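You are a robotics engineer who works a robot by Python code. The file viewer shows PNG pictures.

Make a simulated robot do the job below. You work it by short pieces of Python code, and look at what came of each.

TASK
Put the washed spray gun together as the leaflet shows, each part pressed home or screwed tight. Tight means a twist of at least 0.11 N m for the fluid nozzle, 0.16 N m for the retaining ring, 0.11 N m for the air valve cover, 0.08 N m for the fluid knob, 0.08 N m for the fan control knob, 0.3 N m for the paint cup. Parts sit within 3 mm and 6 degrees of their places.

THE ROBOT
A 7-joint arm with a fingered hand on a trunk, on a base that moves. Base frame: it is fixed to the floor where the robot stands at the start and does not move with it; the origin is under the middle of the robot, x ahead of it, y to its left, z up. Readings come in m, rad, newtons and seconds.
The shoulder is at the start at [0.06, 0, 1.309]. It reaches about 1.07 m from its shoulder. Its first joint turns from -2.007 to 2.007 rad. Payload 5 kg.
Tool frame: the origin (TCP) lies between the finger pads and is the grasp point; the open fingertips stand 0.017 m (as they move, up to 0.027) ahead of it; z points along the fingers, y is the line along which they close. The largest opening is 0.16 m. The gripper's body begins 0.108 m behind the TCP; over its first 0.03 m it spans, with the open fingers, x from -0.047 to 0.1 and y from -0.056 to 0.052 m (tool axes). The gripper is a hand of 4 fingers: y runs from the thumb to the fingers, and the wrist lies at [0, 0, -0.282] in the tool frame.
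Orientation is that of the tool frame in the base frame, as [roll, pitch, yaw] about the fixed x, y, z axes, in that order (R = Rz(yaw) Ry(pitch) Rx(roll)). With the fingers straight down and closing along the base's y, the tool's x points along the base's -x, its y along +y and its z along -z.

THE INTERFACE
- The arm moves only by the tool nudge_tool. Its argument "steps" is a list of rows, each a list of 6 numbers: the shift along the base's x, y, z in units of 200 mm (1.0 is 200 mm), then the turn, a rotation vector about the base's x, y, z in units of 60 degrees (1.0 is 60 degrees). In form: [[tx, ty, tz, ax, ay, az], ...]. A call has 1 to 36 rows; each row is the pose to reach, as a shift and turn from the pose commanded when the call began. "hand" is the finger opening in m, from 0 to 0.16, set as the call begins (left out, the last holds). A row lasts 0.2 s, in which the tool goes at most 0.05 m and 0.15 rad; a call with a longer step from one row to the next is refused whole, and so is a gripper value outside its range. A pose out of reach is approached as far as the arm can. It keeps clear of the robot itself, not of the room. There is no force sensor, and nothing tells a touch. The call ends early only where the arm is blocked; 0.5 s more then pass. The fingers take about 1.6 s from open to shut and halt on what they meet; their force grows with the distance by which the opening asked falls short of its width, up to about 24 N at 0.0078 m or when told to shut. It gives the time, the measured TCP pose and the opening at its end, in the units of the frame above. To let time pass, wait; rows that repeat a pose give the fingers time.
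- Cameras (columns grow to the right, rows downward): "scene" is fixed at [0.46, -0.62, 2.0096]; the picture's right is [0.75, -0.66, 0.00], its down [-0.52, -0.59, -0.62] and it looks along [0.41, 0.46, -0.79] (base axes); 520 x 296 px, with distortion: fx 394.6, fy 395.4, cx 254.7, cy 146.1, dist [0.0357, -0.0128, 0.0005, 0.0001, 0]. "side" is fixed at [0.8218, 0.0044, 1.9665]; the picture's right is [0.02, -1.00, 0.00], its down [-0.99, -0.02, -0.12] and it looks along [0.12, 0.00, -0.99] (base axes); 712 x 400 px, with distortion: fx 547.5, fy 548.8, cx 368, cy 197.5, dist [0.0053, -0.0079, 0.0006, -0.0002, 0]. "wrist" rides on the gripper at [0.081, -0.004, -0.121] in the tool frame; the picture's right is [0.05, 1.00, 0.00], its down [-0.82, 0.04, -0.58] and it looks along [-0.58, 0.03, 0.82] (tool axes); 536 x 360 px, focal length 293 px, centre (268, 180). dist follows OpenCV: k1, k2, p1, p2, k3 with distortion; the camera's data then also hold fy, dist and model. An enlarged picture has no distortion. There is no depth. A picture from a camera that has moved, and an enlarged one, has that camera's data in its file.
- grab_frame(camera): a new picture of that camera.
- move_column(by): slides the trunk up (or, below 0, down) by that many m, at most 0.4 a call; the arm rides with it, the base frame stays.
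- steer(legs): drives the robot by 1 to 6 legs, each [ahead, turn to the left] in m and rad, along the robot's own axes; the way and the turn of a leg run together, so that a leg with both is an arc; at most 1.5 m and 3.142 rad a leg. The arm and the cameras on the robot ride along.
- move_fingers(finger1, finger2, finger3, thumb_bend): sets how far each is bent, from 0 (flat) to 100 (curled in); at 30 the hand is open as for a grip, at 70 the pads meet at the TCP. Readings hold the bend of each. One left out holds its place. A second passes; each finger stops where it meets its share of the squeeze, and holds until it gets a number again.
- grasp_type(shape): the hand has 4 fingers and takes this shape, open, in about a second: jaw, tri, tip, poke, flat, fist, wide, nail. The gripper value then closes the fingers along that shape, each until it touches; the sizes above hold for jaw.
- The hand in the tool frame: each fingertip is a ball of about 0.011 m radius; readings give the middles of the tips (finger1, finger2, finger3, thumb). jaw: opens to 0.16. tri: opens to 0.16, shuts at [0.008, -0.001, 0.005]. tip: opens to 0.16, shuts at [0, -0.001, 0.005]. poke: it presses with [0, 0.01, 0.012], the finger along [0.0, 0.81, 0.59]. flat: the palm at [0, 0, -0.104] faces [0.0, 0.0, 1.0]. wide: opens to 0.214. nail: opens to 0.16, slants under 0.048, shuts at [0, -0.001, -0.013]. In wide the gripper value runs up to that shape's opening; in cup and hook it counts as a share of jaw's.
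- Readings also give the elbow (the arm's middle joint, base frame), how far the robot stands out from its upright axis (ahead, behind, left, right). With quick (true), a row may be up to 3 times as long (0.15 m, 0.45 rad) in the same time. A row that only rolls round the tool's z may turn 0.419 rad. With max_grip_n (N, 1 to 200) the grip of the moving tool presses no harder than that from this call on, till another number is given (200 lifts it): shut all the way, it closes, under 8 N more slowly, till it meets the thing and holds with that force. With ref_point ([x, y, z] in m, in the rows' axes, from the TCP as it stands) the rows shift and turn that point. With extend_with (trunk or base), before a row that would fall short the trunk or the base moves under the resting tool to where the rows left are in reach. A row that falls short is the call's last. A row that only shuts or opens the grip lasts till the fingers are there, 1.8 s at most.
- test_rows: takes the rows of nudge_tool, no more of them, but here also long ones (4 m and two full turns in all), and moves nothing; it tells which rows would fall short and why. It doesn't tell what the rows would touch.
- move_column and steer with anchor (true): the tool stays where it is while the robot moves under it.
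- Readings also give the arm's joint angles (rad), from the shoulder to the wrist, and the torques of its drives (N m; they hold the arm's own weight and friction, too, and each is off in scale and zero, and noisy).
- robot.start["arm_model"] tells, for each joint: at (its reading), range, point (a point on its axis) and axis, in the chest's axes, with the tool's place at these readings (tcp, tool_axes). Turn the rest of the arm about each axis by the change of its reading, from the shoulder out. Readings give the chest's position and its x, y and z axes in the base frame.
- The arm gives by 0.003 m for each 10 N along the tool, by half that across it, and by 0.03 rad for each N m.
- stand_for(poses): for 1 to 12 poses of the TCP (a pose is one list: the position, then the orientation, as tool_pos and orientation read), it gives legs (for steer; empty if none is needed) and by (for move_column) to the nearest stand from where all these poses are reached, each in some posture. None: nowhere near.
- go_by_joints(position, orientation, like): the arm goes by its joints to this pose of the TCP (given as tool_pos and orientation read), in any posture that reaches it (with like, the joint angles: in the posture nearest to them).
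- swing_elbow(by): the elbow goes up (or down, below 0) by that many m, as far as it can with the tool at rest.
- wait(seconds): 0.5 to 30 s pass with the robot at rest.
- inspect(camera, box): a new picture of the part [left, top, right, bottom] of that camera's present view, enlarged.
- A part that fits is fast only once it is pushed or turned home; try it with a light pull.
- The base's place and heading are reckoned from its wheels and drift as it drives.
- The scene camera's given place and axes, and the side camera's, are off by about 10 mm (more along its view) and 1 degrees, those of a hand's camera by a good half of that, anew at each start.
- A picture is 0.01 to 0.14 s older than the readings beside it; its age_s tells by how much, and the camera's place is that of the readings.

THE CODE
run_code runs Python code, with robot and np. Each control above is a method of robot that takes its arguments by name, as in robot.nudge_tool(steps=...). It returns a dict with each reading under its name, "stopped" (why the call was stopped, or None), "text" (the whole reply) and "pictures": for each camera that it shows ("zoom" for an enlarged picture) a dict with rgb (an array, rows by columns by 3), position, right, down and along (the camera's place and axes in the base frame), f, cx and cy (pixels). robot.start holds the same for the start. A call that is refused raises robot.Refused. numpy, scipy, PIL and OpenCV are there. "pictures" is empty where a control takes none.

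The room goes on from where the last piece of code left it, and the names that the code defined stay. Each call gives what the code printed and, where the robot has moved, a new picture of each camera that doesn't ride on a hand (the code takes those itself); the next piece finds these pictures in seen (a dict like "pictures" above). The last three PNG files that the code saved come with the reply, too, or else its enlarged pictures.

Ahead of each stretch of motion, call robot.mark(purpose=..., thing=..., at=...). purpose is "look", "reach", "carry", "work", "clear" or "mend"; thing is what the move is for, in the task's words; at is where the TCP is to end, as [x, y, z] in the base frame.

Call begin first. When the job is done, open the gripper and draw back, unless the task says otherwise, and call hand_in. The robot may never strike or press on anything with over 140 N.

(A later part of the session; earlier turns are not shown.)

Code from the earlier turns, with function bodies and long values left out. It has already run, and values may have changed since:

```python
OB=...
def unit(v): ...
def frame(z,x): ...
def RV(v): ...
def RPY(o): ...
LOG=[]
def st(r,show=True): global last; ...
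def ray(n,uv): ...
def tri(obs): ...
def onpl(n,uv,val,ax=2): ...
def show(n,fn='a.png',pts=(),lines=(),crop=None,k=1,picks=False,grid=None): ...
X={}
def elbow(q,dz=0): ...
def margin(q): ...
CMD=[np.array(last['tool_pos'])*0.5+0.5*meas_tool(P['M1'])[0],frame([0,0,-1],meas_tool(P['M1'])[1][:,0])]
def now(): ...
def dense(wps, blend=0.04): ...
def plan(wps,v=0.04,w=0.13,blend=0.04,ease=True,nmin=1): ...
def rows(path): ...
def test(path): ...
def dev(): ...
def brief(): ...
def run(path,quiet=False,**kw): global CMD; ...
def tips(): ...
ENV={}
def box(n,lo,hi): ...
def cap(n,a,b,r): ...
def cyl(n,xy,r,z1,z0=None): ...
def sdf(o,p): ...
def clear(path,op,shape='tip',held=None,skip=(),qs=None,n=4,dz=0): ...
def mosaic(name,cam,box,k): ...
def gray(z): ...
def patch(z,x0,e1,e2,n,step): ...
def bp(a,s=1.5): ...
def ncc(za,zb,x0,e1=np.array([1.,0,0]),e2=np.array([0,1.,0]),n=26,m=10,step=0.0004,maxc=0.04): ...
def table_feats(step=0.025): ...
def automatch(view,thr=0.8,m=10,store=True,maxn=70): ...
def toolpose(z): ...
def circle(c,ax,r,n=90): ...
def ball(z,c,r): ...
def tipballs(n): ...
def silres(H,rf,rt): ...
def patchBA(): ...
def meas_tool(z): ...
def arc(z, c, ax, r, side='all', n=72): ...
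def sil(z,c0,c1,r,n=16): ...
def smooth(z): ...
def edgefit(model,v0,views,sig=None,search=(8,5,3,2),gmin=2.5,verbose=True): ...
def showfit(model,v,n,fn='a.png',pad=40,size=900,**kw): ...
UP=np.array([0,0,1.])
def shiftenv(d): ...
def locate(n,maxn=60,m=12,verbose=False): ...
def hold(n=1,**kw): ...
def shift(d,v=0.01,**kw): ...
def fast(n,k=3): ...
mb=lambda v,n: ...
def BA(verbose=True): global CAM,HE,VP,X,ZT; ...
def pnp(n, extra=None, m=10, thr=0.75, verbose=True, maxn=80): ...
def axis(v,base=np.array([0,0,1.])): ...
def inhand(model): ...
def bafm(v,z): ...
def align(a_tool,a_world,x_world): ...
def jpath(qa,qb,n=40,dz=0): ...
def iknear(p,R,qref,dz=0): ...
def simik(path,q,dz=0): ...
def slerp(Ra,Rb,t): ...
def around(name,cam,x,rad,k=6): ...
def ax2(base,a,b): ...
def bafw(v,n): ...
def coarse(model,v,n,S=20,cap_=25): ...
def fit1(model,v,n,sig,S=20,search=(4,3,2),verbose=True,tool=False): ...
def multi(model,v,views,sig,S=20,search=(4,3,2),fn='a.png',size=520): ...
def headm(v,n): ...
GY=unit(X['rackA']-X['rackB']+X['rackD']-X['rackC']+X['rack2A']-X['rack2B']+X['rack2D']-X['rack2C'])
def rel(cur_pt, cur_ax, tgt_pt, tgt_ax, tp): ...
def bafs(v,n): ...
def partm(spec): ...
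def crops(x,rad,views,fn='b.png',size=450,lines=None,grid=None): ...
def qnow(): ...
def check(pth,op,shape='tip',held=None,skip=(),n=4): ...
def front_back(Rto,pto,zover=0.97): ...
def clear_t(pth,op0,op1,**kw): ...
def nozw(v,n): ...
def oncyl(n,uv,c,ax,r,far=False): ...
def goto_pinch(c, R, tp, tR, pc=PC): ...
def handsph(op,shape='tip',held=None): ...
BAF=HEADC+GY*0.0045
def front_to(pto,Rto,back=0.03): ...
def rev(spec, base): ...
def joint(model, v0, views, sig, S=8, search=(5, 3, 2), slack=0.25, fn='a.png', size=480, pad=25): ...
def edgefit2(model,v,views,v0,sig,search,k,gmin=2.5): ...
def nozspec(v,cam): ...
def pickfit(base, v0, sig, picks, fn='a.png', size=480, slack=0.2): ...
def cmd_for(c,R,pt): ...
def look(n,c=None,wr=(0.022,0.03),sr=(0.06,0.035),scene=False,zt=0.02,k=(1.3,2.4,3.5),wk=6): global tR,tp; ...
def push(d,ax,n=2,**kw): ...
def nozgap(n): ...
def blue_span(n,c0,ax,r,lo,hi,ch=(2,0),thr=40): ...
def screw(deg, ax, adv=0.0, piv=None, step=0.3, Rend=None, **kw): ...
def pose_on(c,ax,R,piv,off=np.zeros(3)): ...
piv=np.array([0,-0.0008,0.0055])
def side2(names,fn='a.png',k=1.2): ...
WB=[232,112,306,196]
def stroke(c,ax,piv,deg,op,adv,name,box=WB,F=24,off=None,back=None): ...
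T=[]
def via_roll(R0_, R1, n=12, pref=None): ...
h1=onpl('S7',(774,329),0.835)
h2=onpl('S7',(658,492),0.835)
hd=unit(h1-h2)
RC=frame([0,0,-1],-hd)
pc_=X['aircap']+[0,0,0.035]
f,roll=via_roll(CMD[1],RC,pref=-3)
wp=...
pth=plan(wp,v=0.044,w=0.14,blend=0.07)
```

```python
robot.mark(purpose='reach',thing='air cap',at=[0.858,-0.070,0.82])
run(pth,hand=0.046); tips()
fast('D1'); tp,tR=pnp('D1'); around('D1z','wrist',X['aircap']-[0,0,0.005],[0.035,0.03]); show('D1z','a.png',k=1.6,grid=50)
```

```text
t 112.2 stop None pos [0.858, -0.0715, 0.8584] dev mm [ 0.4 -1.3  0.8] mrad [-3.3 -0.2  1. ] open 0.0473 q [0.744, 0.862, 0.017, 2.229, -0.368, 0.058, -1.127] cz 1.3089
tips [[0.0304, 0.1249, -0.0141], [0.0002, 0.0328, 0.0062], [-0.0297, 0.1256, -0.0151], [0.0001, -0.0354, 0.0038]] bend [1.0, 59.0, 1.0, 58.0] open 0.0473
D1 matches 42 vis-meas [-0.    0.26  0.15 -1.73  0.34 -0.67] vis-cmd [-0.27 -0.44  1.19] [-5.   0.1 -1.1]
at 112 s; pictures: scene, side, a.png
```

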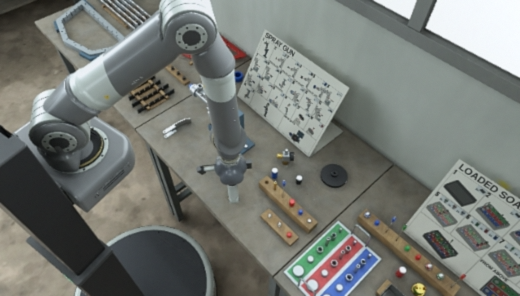

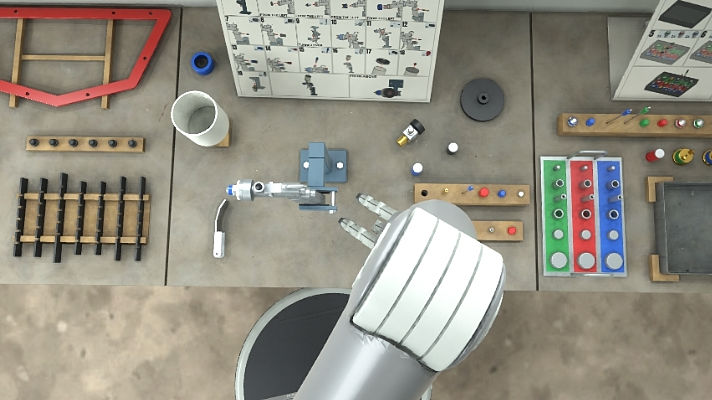

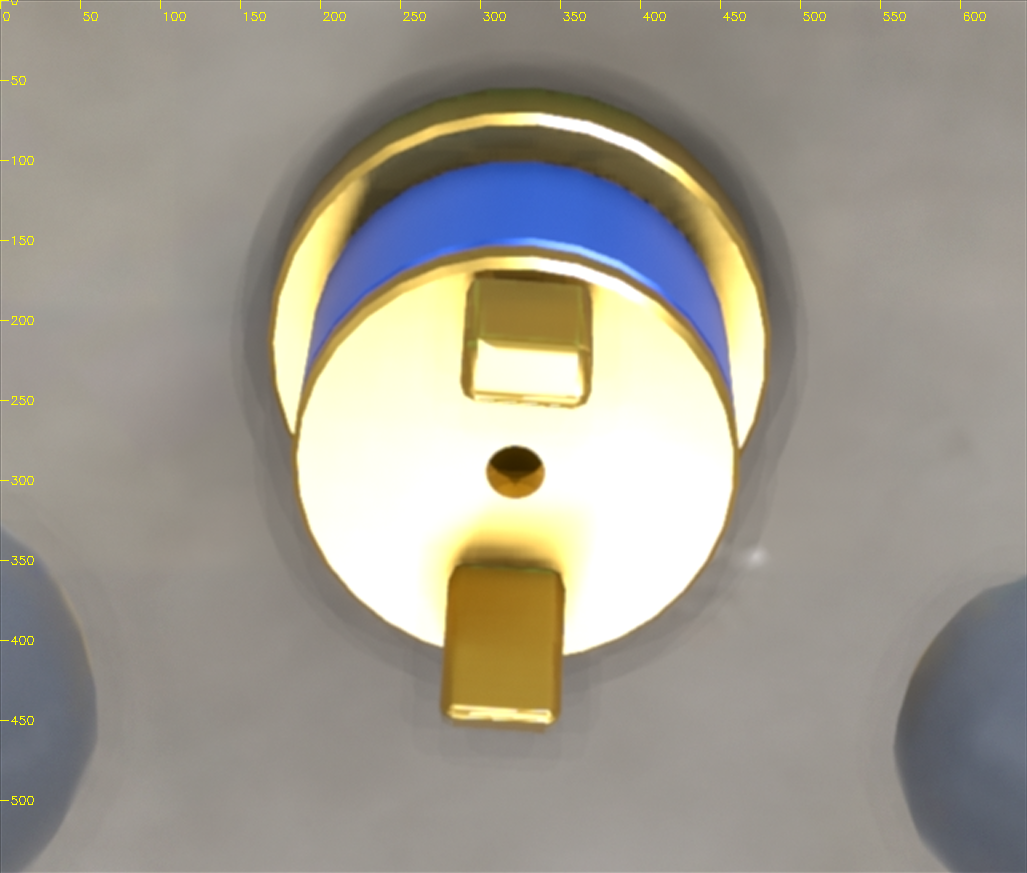

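```python
xc,e=tri([('D1z',(515/1.6,472/1.6))]+OB['aircap']); print(xc,e)
t1=onpl('D1z',(527/1.6,402/1.6),0.836);t2=onpl('D1z',(501/1.6,718/1.6),0.836); print('horns',tR.T@unit(t1-t2),(t1+t2)/2)
for nm,uv in dict(top=(296,465),flange=(273,340)).items():
    p_,d_=ray('D1z',np.array(uv)/1.6); print(nm,'r',abs(np.cross(d_,UP)@(xc-p_))/np.linalg.norm(np.cross(d_,UP)))
print([round(oncyl('D1z',(522/1.6,v/1.6),xc,UP,r),1) for v,r in[(255,0.0152),(238,0.0152),(160,0.0152),(113,0.0183),(88,0.0183)]])
p=goto_pinch(np.r_[xc[:2],0.8148],RC,tp,tR); print(p)
run(plan([(p+[0,0,0.012],RC),(p,RC)],v=0.015,blend=0.01))
fast('D2'); tp,tR=pnp('D2'); print('cap top in tool',tR.T@(xc-tp))
```

```text
[ 0.8577 -0.0702  0.8228] [0.05 0.27 0.17 0.08 0.08]
horns [ 0.9998  0.0217 -0.0029] [ 0.8575 -0.07    0.836 ]
top r 0.014181124656038963
flange r 0.01717022035799495
[np.float64(0.3), np.float64(-2.4), np.float64(-15.7), np.float64(-16.0), np.float64(-20.8)]
[ 0.8586 -0.0688  0.8186]
t 113.5 stop None pos [0.8601, -0.0683, 0.8183] dev mm [ 1.5  0.5 -0.3] mrad [-3.3 -0.2  1. ] open 0.0473 q [0.71, 0.974, -0.009, 2.173, -0.349, -0.01, -1.094] cz 1.3089
D2 matches 21 vis-meas [ 0.05  0.51  0.45 -0.03  0.34 -1.11] vis-cmd [0.87 0.62 0.04] [-3.7  0.9 -0.6]
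cap top in tool [ 0.0003 -0.0027 -0.0042]
at 114 s; pictures: scene, side, 841_zoom.png, 842_zoom.png, 843_zoom.png
```

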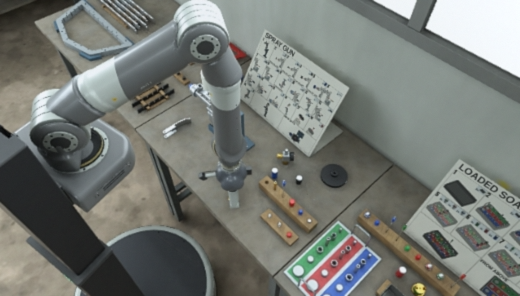

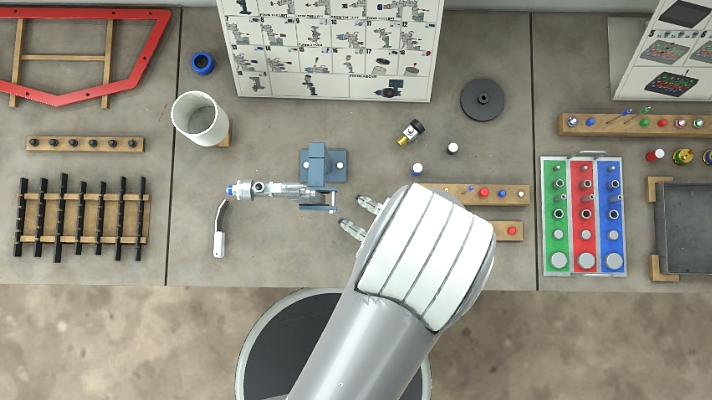

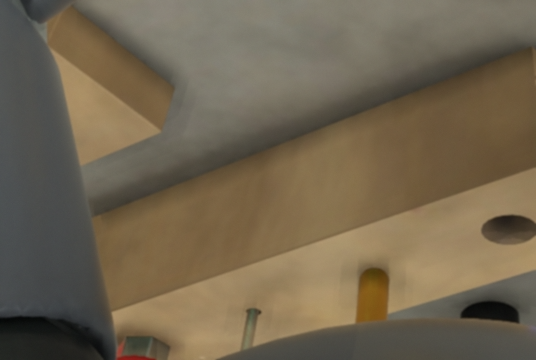

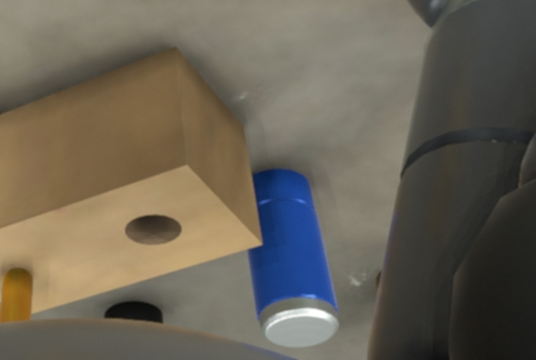

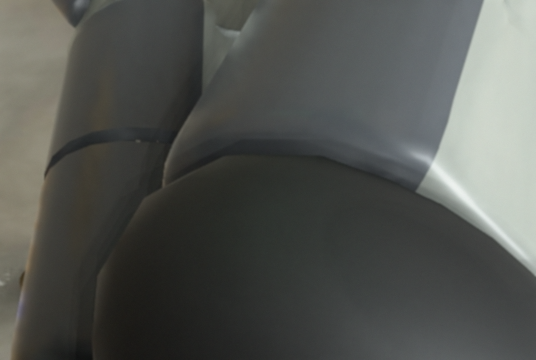

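```python
run([(CMD[0]+RC@[0,-0.001,-0.0008],CMD[1])]*3,hand=0.0,max_grip_n=12); tips()
robot.mark(purpose='carry',thing='air cap',at=[0.94,0.245,1.06])
run([(CMD[0]+[0,0,h*1e-3],CMD[1]) for h in(3,10,22,34,40)]); tips()
mosaic('D3z','wrist',[205,110,325,205],6); show('D3z','a.png',k=1.5,grid=50)
ENV.pop('aircap')
RA=frame(-GY,[0.0,0,1])@RV([0,0,-0.0217]); pA=BAF+GY*(0.0195+0.0186+0.014)-RA@[0,-0.0012,0]
f,roll=via_roll(CMD[1],RA,pref=-2); print(roll)
wp=[([0.845,-0.075,0.89],f(0,0.35)),([0.83,-0.03,0.93],f(0.02,0.8)),([0.825,0.12,0.975],f(0.3,1)),([0.86,0.28,1.03],f(0.72,1)),(pA+GY*0.02-[0.005,0,0],RA),(pA,RA)]
pth=plan(wp,v=0.038,w=0.13,blend=0.07); check(pth,0.028,held=[[0,0,0.008,0.02]],n=6)
```

```text
t 114.6 stop None pos [0.8591, -0.0695, 0.8198] dev mm [1.  0.1 0.4] mrad [-3.3 -0.2  1. ] open 0.0303 q [0.714, 0.972, -0.009, 2.176, -0.351, -0.01, -1.096] cz 1.3089
tips [[0.0304, 0.1249, -0.0141], [-0.0004, 0.0245, 0.0062], [-0.0297, 0.1256, -0.0151], [0.0003, -0.0264, 0.004]] bend [1.0, 63.0, 1.0, 63.0] open 0.0303
t 116.2 stop None pos [0.8599, -0.07, 0.8582] dev mm [ 1.8 -0.4 -1.2] mrad [ 0.7  5.6 -2. ] open 0.0278 q [0.75, 0.86, 0.026, 2.224, -0.382, 0.075, -1.124] cz 1.3089
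tips [[0.03, 0.1018, 0.0024], [0.0005, 0.0219, 0.0057], [-0.0297, 0.1023, 0.0018], [0.0001, -0.025, 0.0032]] bend [19.0, 64.0, 19.0, 63.0] open 0.0278
-2.205824448842732
29 every row is in reach ik 0.0001 minmargin [1.09 0.88 2.34 0.06 1.33 0.52 0.06] qend [-0.74  1.29 -0.22  1.37 -1.53  2.32 -2.91]
   [('nozzle_in', 'held', 28, 3), ('head', 'held', 28, 24), ('table', 'held', 0, 34), ('barrel', 'held', 28, 34), ('clamp', 'f3', 3, 36), ('clampbolt', 'f3', 3, 38)]
at 116 s; pictures: scene, side, a.png
```

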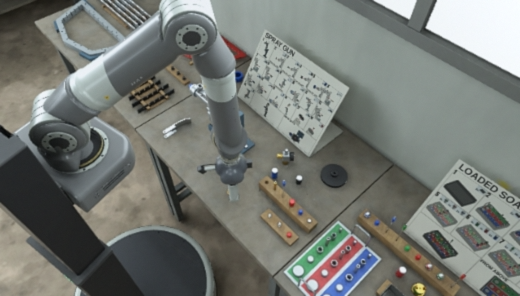

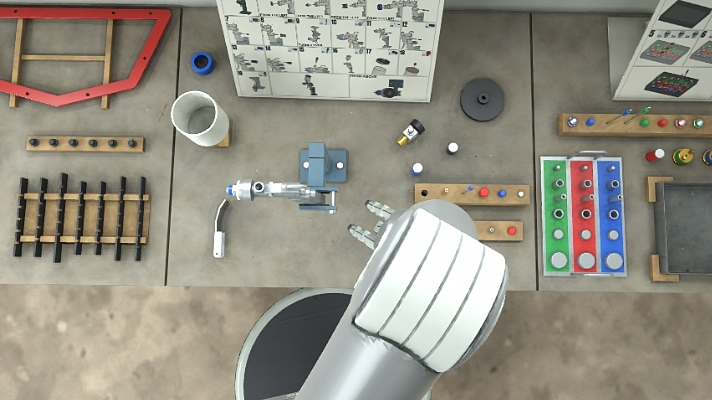

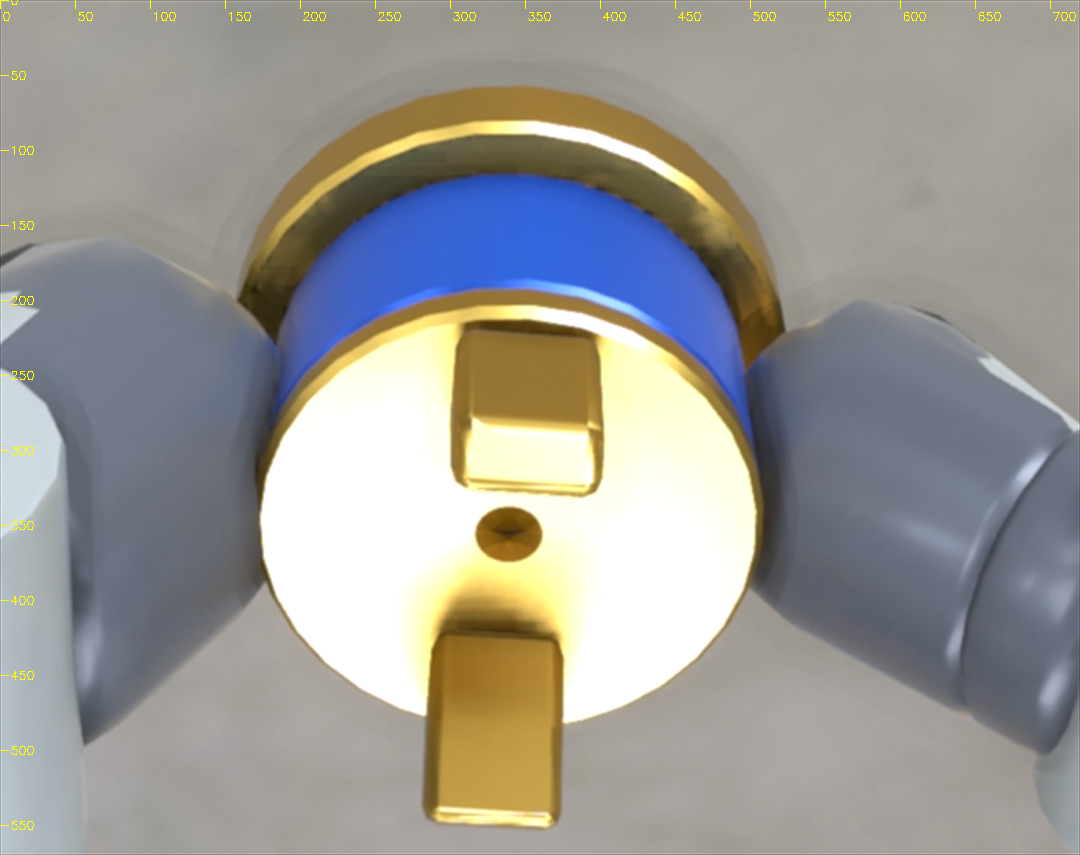

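```python
run(pth); tips()
look('D4',wr=(0.028,0.036),scene=True,zt=0.016,k=(1.4,3,4))
```

```text
t 122.5 stop None pos [0.9408, 0.2731, 1.0598] dev mm [ 1.1  0.7 -0.4] mrad [-0.2  1.1 -2.5] open 0.0278 q [-0.71, 1.285, -0.178, 1.363, -1.58, 2.347, -2.918] cz 1.3093
tips [[0.03, 0.1032, 0.0024], [0.0005, 0.0219, 0.0057], [-0.0297, 0.103, 0.0022], [0.0001, -0.025, 0.0032]] bend [18.0, 65.0, 18.0, 63.0] open 0.0278
D4 matches 66 vis-meas [ 0.14 -0.83  0.16 -0.23 -0.17  0.21] vis-cmd [ 1.09  0.1  -0.51] [-0.1  2.5 -2.6]
at 123 s; pictures: scene, side, a.png, b.png, c.png
```

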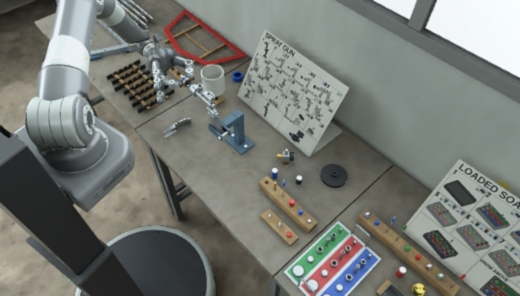

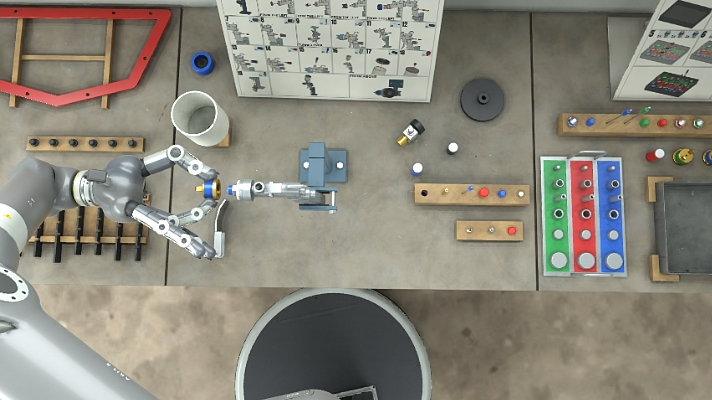

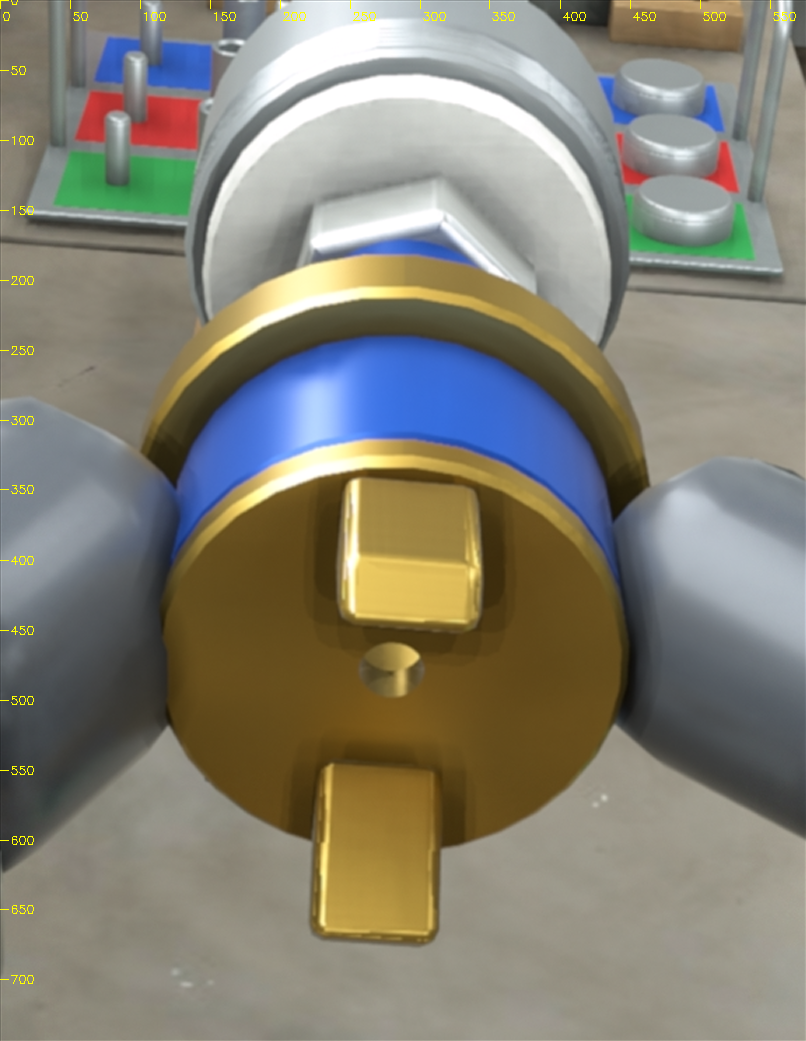

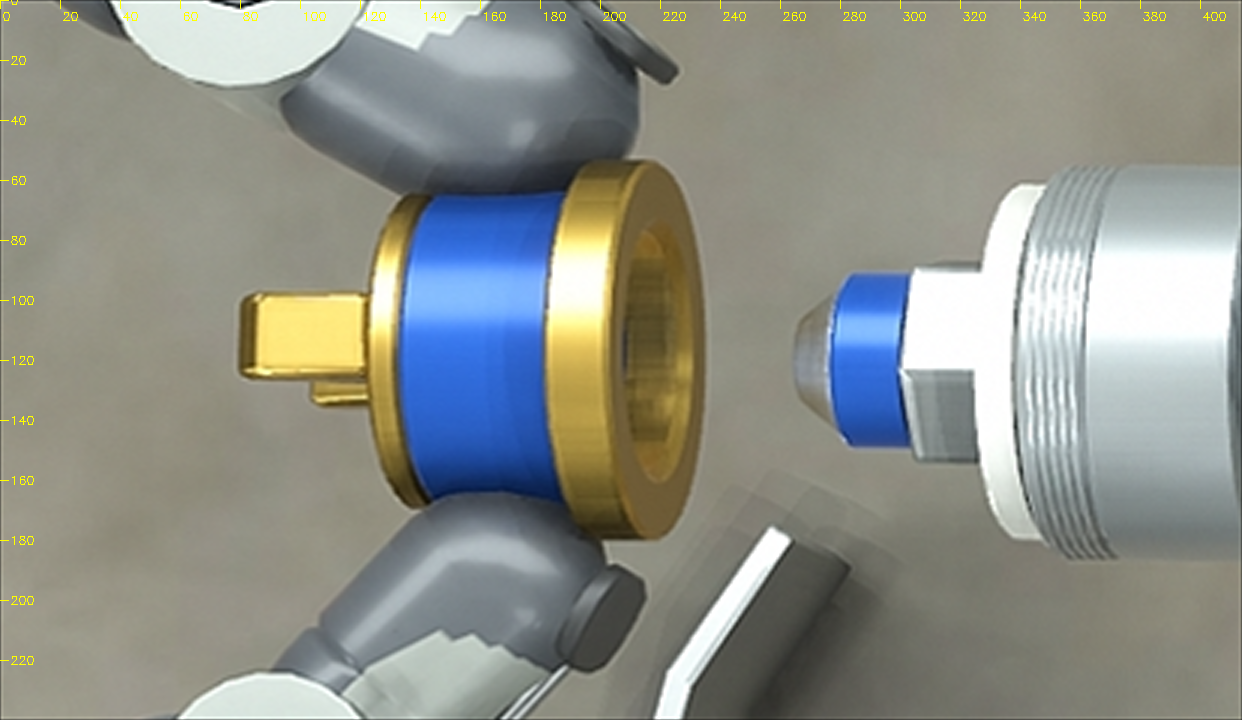

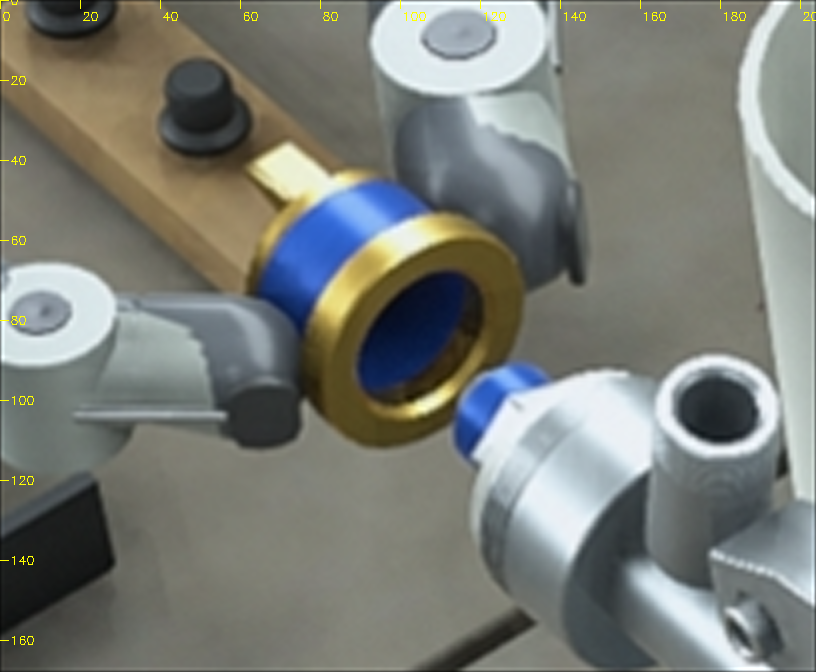

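```python
vc=pickfit(-GY,np.r_[(tp+tR@[0,-0.001,0.0194])*1000,0,0,17.3,14.3],[3,3,3,100,100,0.4,0.4],{
'D4z':(1.4,[(lambda v:('a',0.5,v[5],'near'),[(395,254),(250,296),(540,300)]),(lambda v:('a',22.8,0),[]),(('p',22.8),[(391,670)]),(lambda v:('a',22.3,v[6]),[(164,660),(629,672),(270,817),(510,825)])]),
'D4s':(3,[(lambda v:('s',1,5,v[5]),[(625,160),(615,539)]),(lambda v:('a',0,v[5]-0.5,'far'),[(706,350)]),(lambda v:('a',22.3,v[6],'near'),[(368,350)]),(lambda v:('s',20,22,v[6]),[(418,194),(420,509)])]),
'D4c':(4,[(('p',0),[(421,345)])])},fn='a.png')
tip=vc[:3]/1000; a=ax2(-GY,*vc[3:5]); d=tip-BAF; print('off',(d-GY*(d@GY))*1000,'gap',d@GY*1000)
hh=[onpl('D4z',np.array(uv)/1.4,tip[1]+0.035,1) for uv in[(410,629),(373,941)]]; print('horn line',unit(hh[0]-hh[1]))
```

```text
fit [ 941.43  253.22 1060.45   16.03    4.76   17.51   14.48] sd [0.15 0.19 0.18 7.11 7.42 0.09 0.05] slack [-0.02 -0.01 -0.06  0.03 -0.24  0.2 ] 
 res [-1.4 -0.1  2.6 -3.8 -0.   0.9 -0.6  0.7 -0.5  0.5 -0.2  0.2  0.4  0.3 -0.8 -0.8  0.6]
off [0.4163 0.0028 0.3101] gap 32.88641348164939
horn line [-0.0262  0.      0.9997]
at 123 s; pictures: a.png
```

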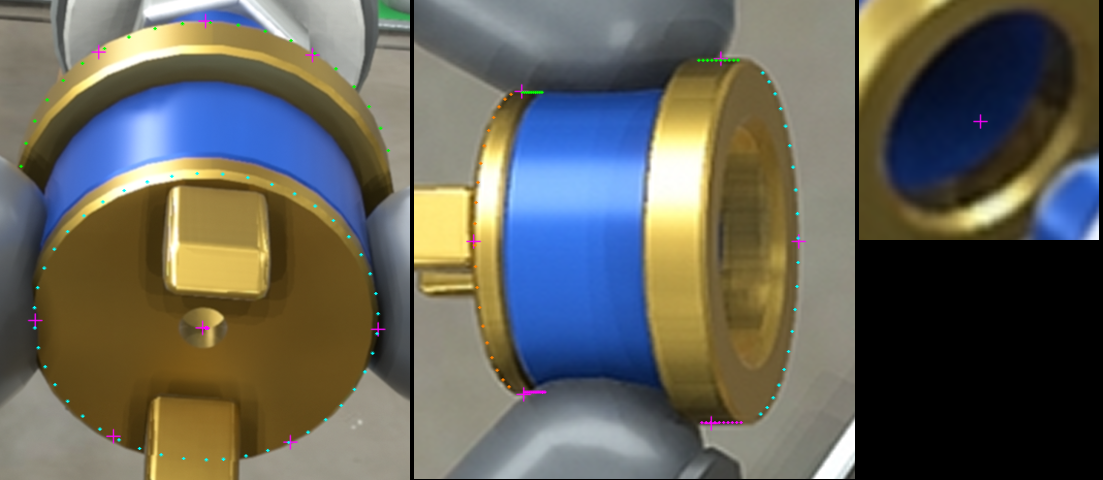

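```python
robot.mark(purpose='work',thing='air cap',at=[0.94,0.238,1.06])
p,R=rel(tip,ax2(-GY,10,3),BAF,-GY,tp); R=RV(GY*0.024)@R
run([(p+GY*d*1e-3,R) for d in(27,19,13,9,5,2,0)]); tips()
look('D5',wr=(0.028,0.03),zt=0.012,k=(1.2,3,4))
```

```text
t 124.1 stop None pos [0.9407, 0.2394, 1.0595] dev mm [ 1.  -0.1 -0.4] mrad [ 2.3 -2.2 -1.6] open 0.0278 q [-0.648, 1.246, -0.136, 1.454, -1.578, 2.278, -2.836] cz 1.3093
tips [[0.03, 0.1032, 0.0024], [-0.0004, 0.0218, 0.0048], [-0.0297, 0.103, 0.0022], [0.0001, -0.025, 0.0032]] bend [18.0, 65.0, 18.0, 63.0] open 0.0278
D5 matches 55 vis-meas [ 0.18  0.57 -0.11 -0.   -0.37  0.95] vis-cmd [ 1.21  1.03 -0.22] [ 2.1 -2.2  0. ]
at 124 s; pictures: scene, side, a.png, b.png
```

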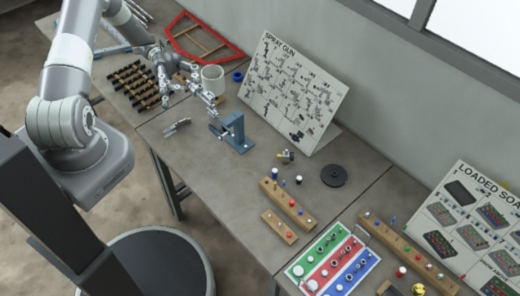

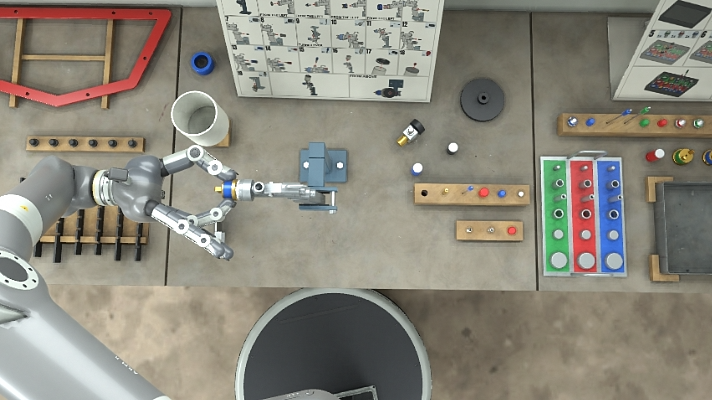

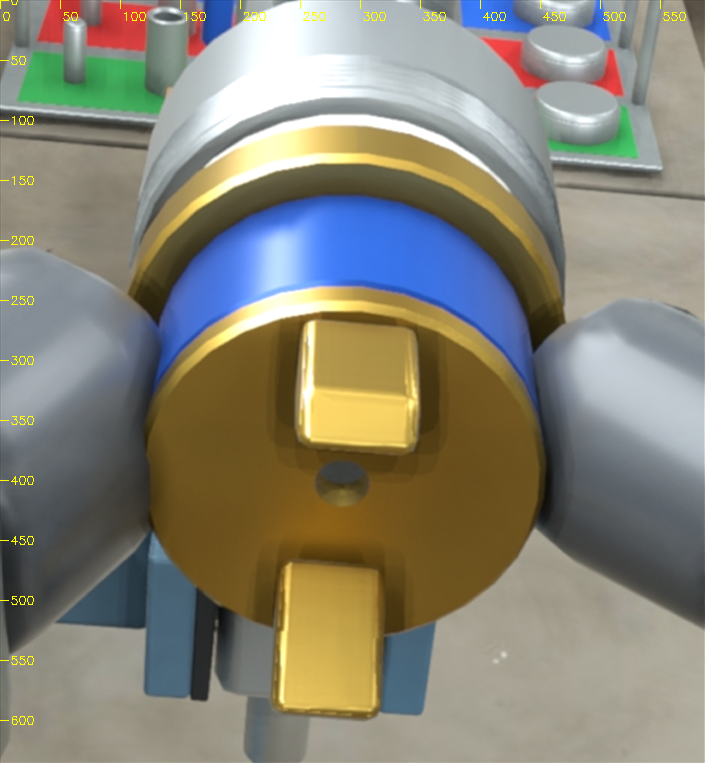

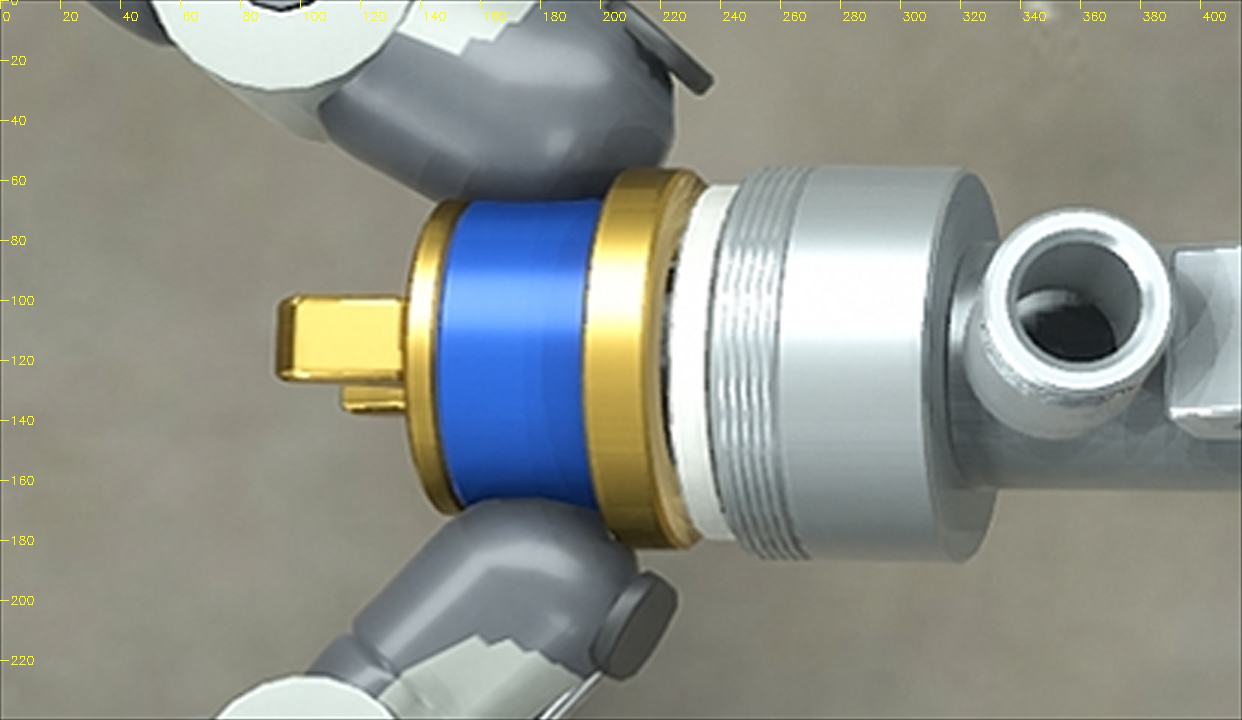

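```python
print(blue_span('D5s',BAF,GY,0.0143,2,30))
push(6.5,-GY,n=3); tips()
around('D6s','side',BAF+GY*0.005,[0.06,0.035]); show('D6s','b.png',k=3,grid=20); print(blue_span('D6s',BAF,GY,0.0143,2,30))
```

```text
(8.2, 21.05)
t 124.9 stop None pos [0.9406, 0.2378, 1.0584] dev mm [ 0.9  4.8 -1.5] mrad [ 2.6 -3.3  3.4] open 0.0279 q [-0.642, 1.241, -0.133, 1.466, -1.576, 2.265, -2.82] cz 1.3102
tips [[0.03, 0.1032, 0.0024], [-0.0004, 0.0218, 0.0048], [-0.0297, 0.103, 0.0022], [0.0001, -0.025, 0.0032]] bend [18.0, 65.0, 18.0, 63.0] open 0.0279
(7.1, 19.9)
at 125 s; pictures: scene, side, b.png
```

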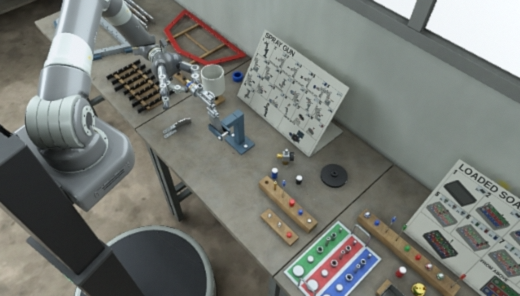

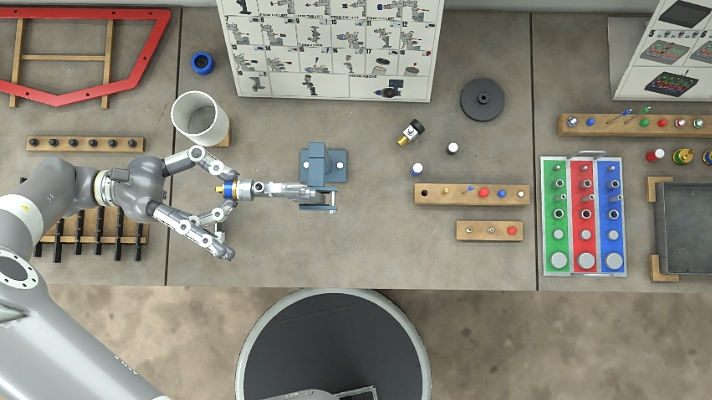

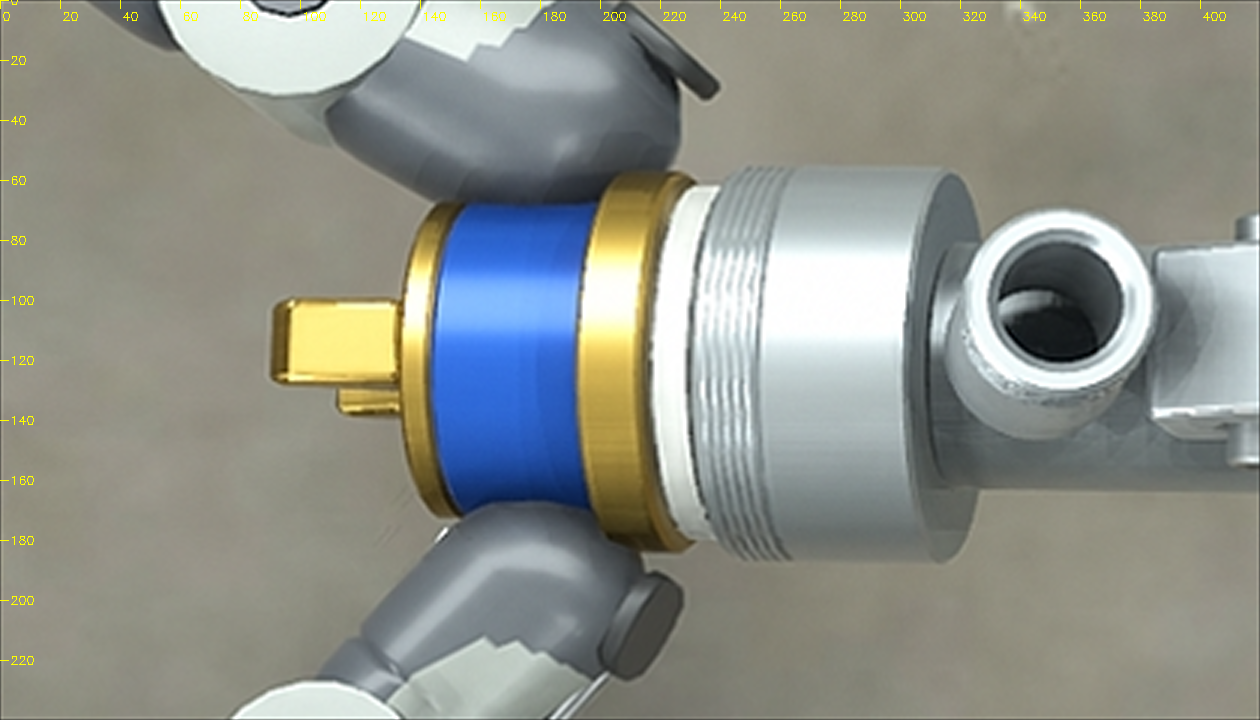

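```python
push(6.0,GY,n=2)
around('D7s','side',BAF+GY*0.005,[0.06,0.035]); print(blue_span('D7s',BAF,GY,0.0143,2,30))
```

```text
t 125.5 stop None pos [0.9409, 0.2393, 1.0606] dev mm [1.2 0.3 0.7] mrad [ 2.  -2.2 -1.6] open 0.0278 q [-0.648, 1.246, -0.138, 1.456, -1.574, 2.272, -2.833] cz 1.3098
(7.0, 19.85)
at 126 s; pictures: scene, side, 913_zoom.png
```

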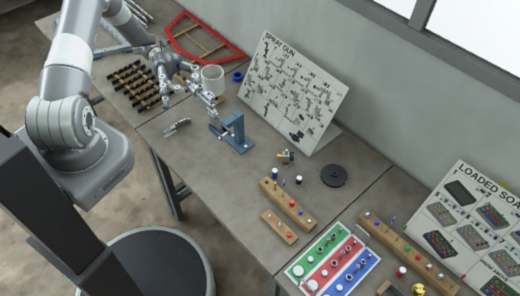

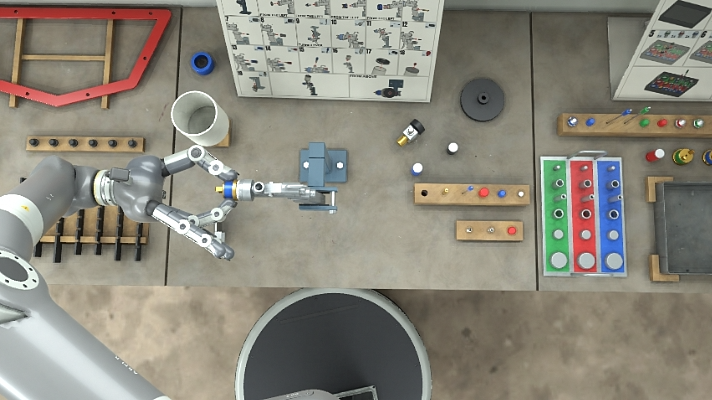

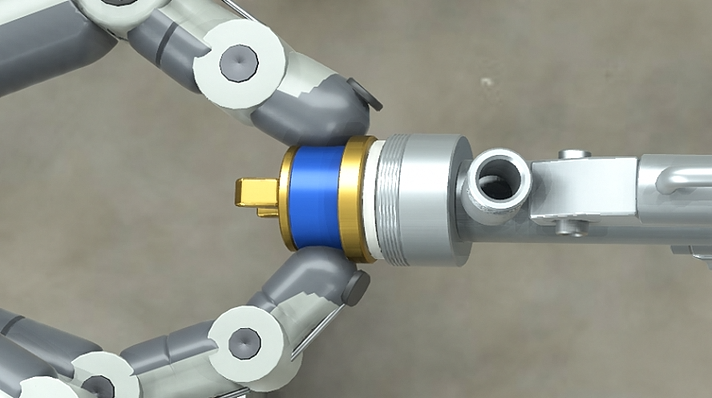

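```python
push(2.0,GY,n=1)
around('D7s','side',BAF+GY*0.005,[0.06,0.035]); print(blue_span('D7s',BAF,GY,0.0143,2,30))
rc=onpl('S4',(577,122),0.825); print(rc)
around('Rs','side',rc,[0.05,0.05]);around('Rc','scene',rc,[0.06,0.06]); show('Rs','a.png',k=3,grid=20);show('Rc','b.png',k=5,grid=20)
show('CC','c.png',k=2,grid=50)
```

```text
t 126.2 stop None pos [0.9406, 0.2409, 1.0584] dev mm [ 0.9 -0.1 -1.5] mrad [ 1.9 -1.2  0.4] open 0.0277 q [-0.651, 1.25, -0.141, 1.447, -1.574, 2.279, -2.841] cz 1.3097
(9.15, 22.0)
[1.2516 0.3698 0.825 ]
at 126 s; pictures: scene, side, a.png, b.png, c.png
```

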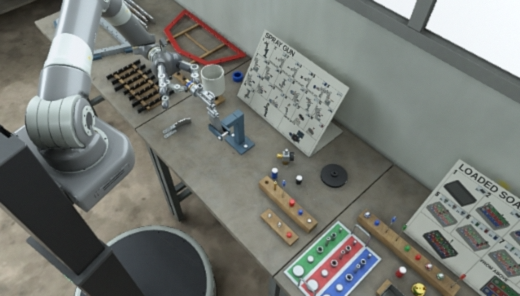

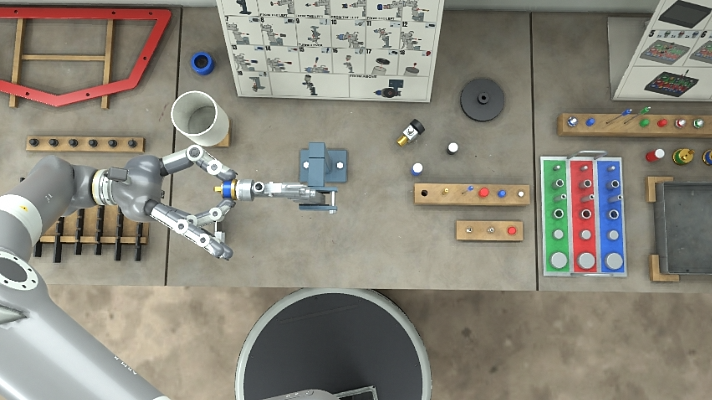

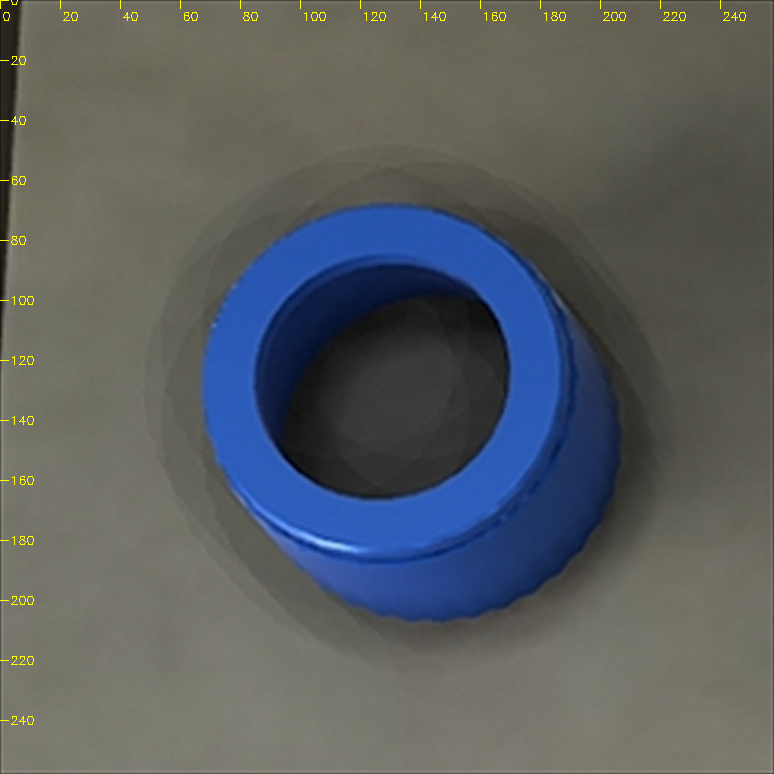

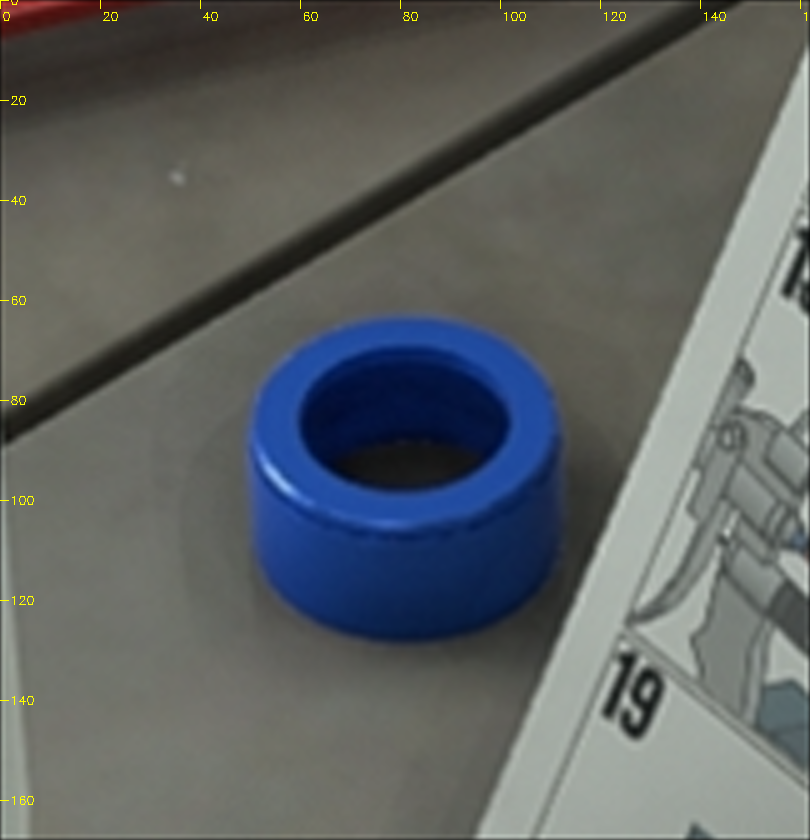

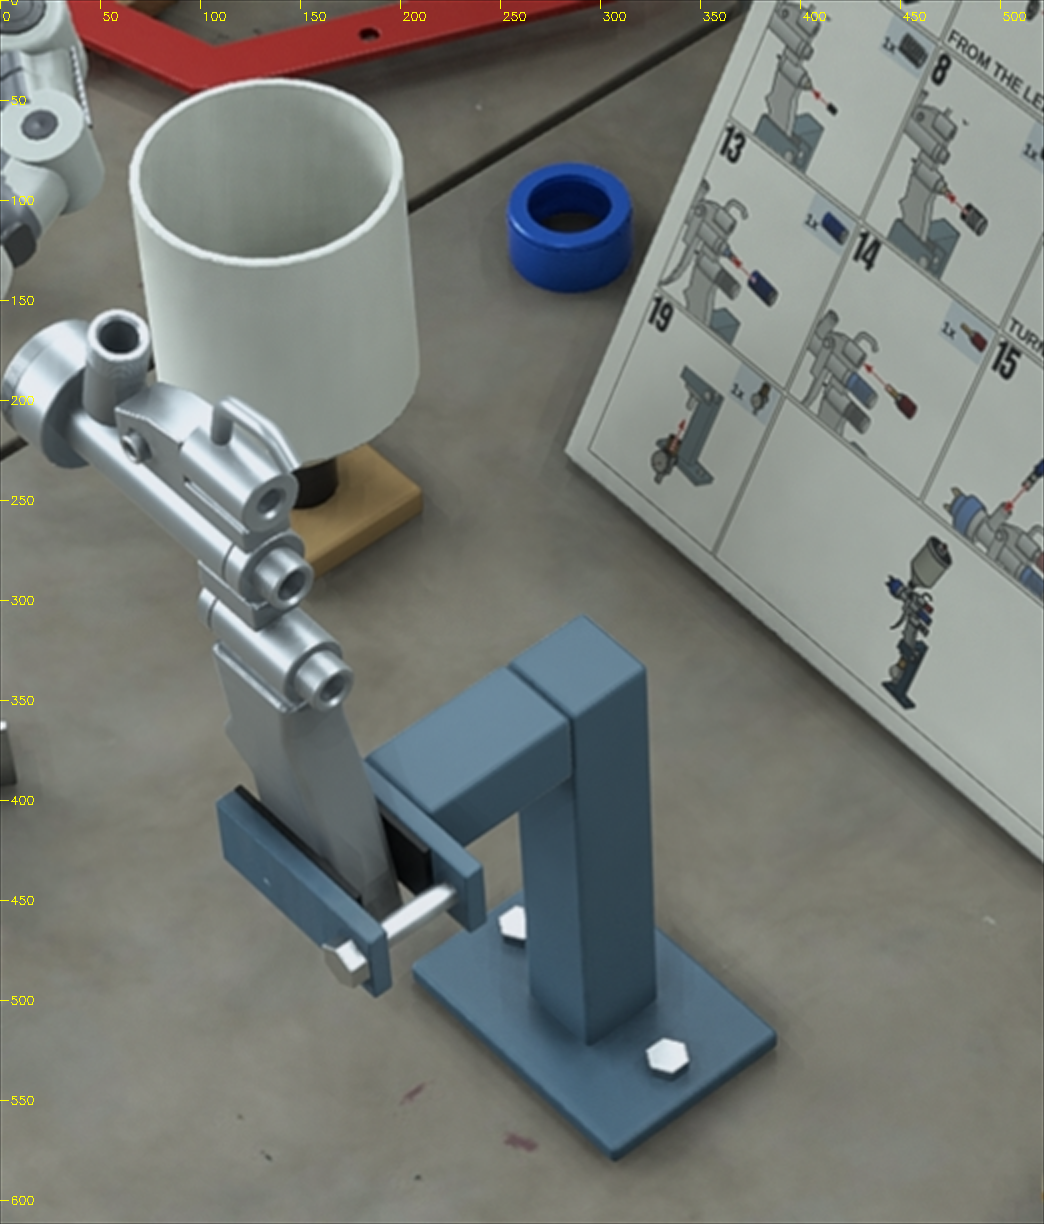

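```python
p0=CMD[0].copy()
run([(p0-GY*d*1e-3,CMD[1]) for d in(3,6,9,11,11)],max_grip_n=20); tips()
around('D8s','side',BAF+GY*0.005,[0.06,0.035]); print(blue_span('D8s',BAF,GY,0.0143,2,30)); show('D8s','a.png',k=3,grid=20)
run([(p0-GY*d*1e-3,CMD[1]) for d in(6,2.5,1.3)]); tips()
around('D9s','side',BAF+GY*0.005,[0.06,0.035]); print(blue_span('D9s',BAF,GY,0.0143,2,30)); show('D9s','b.png',k=3,grid=20)
```

```text
t 127.2 stop None pos [0.94, 0.2374, 1.0585] dev mm [ 0.3  7.4 -1.4] mrad [ 3.7 -1.4  5.4] open 0.0279 q [-0.644, 1.239, -0.134, 1.471, -1.571, 2.257, -2.815] cz 1.3095
tips [[0.03, 0.1032, 0.0024], [0.0001, 0.0208, 0.0047], [-0.0297, 0.103, 0.0022], [0.0001, -0.025, 0.0032]] bend [18.0, 65.0, 18.0, 63.0] open 0.0279
(7.0, 19.85)
t 128.0 stop None pos [0.9406, 0.2393, 1.0592] dev mm [ 0.9 -0.4 -0.7] mrad [ 2.4 -0.2 -0.6] open 0.0273 q [-0.651, 1.246, -0.143, 1.456, -1.569, 2.271, -2.834] cz 1.3093
tips [[0.03, 0.1032, 0.0024], [0.0001, 0.0208, 0.0047], [-0.0297, 0.103, 0.0022], [0.0003, -0.024, 0.0037]] bend [18.0, 65.0, 18.0, 63.0] open 0.0273
(7.0, 19.85)
at 128 s; pictures: scene, side, a.png, b.png
```

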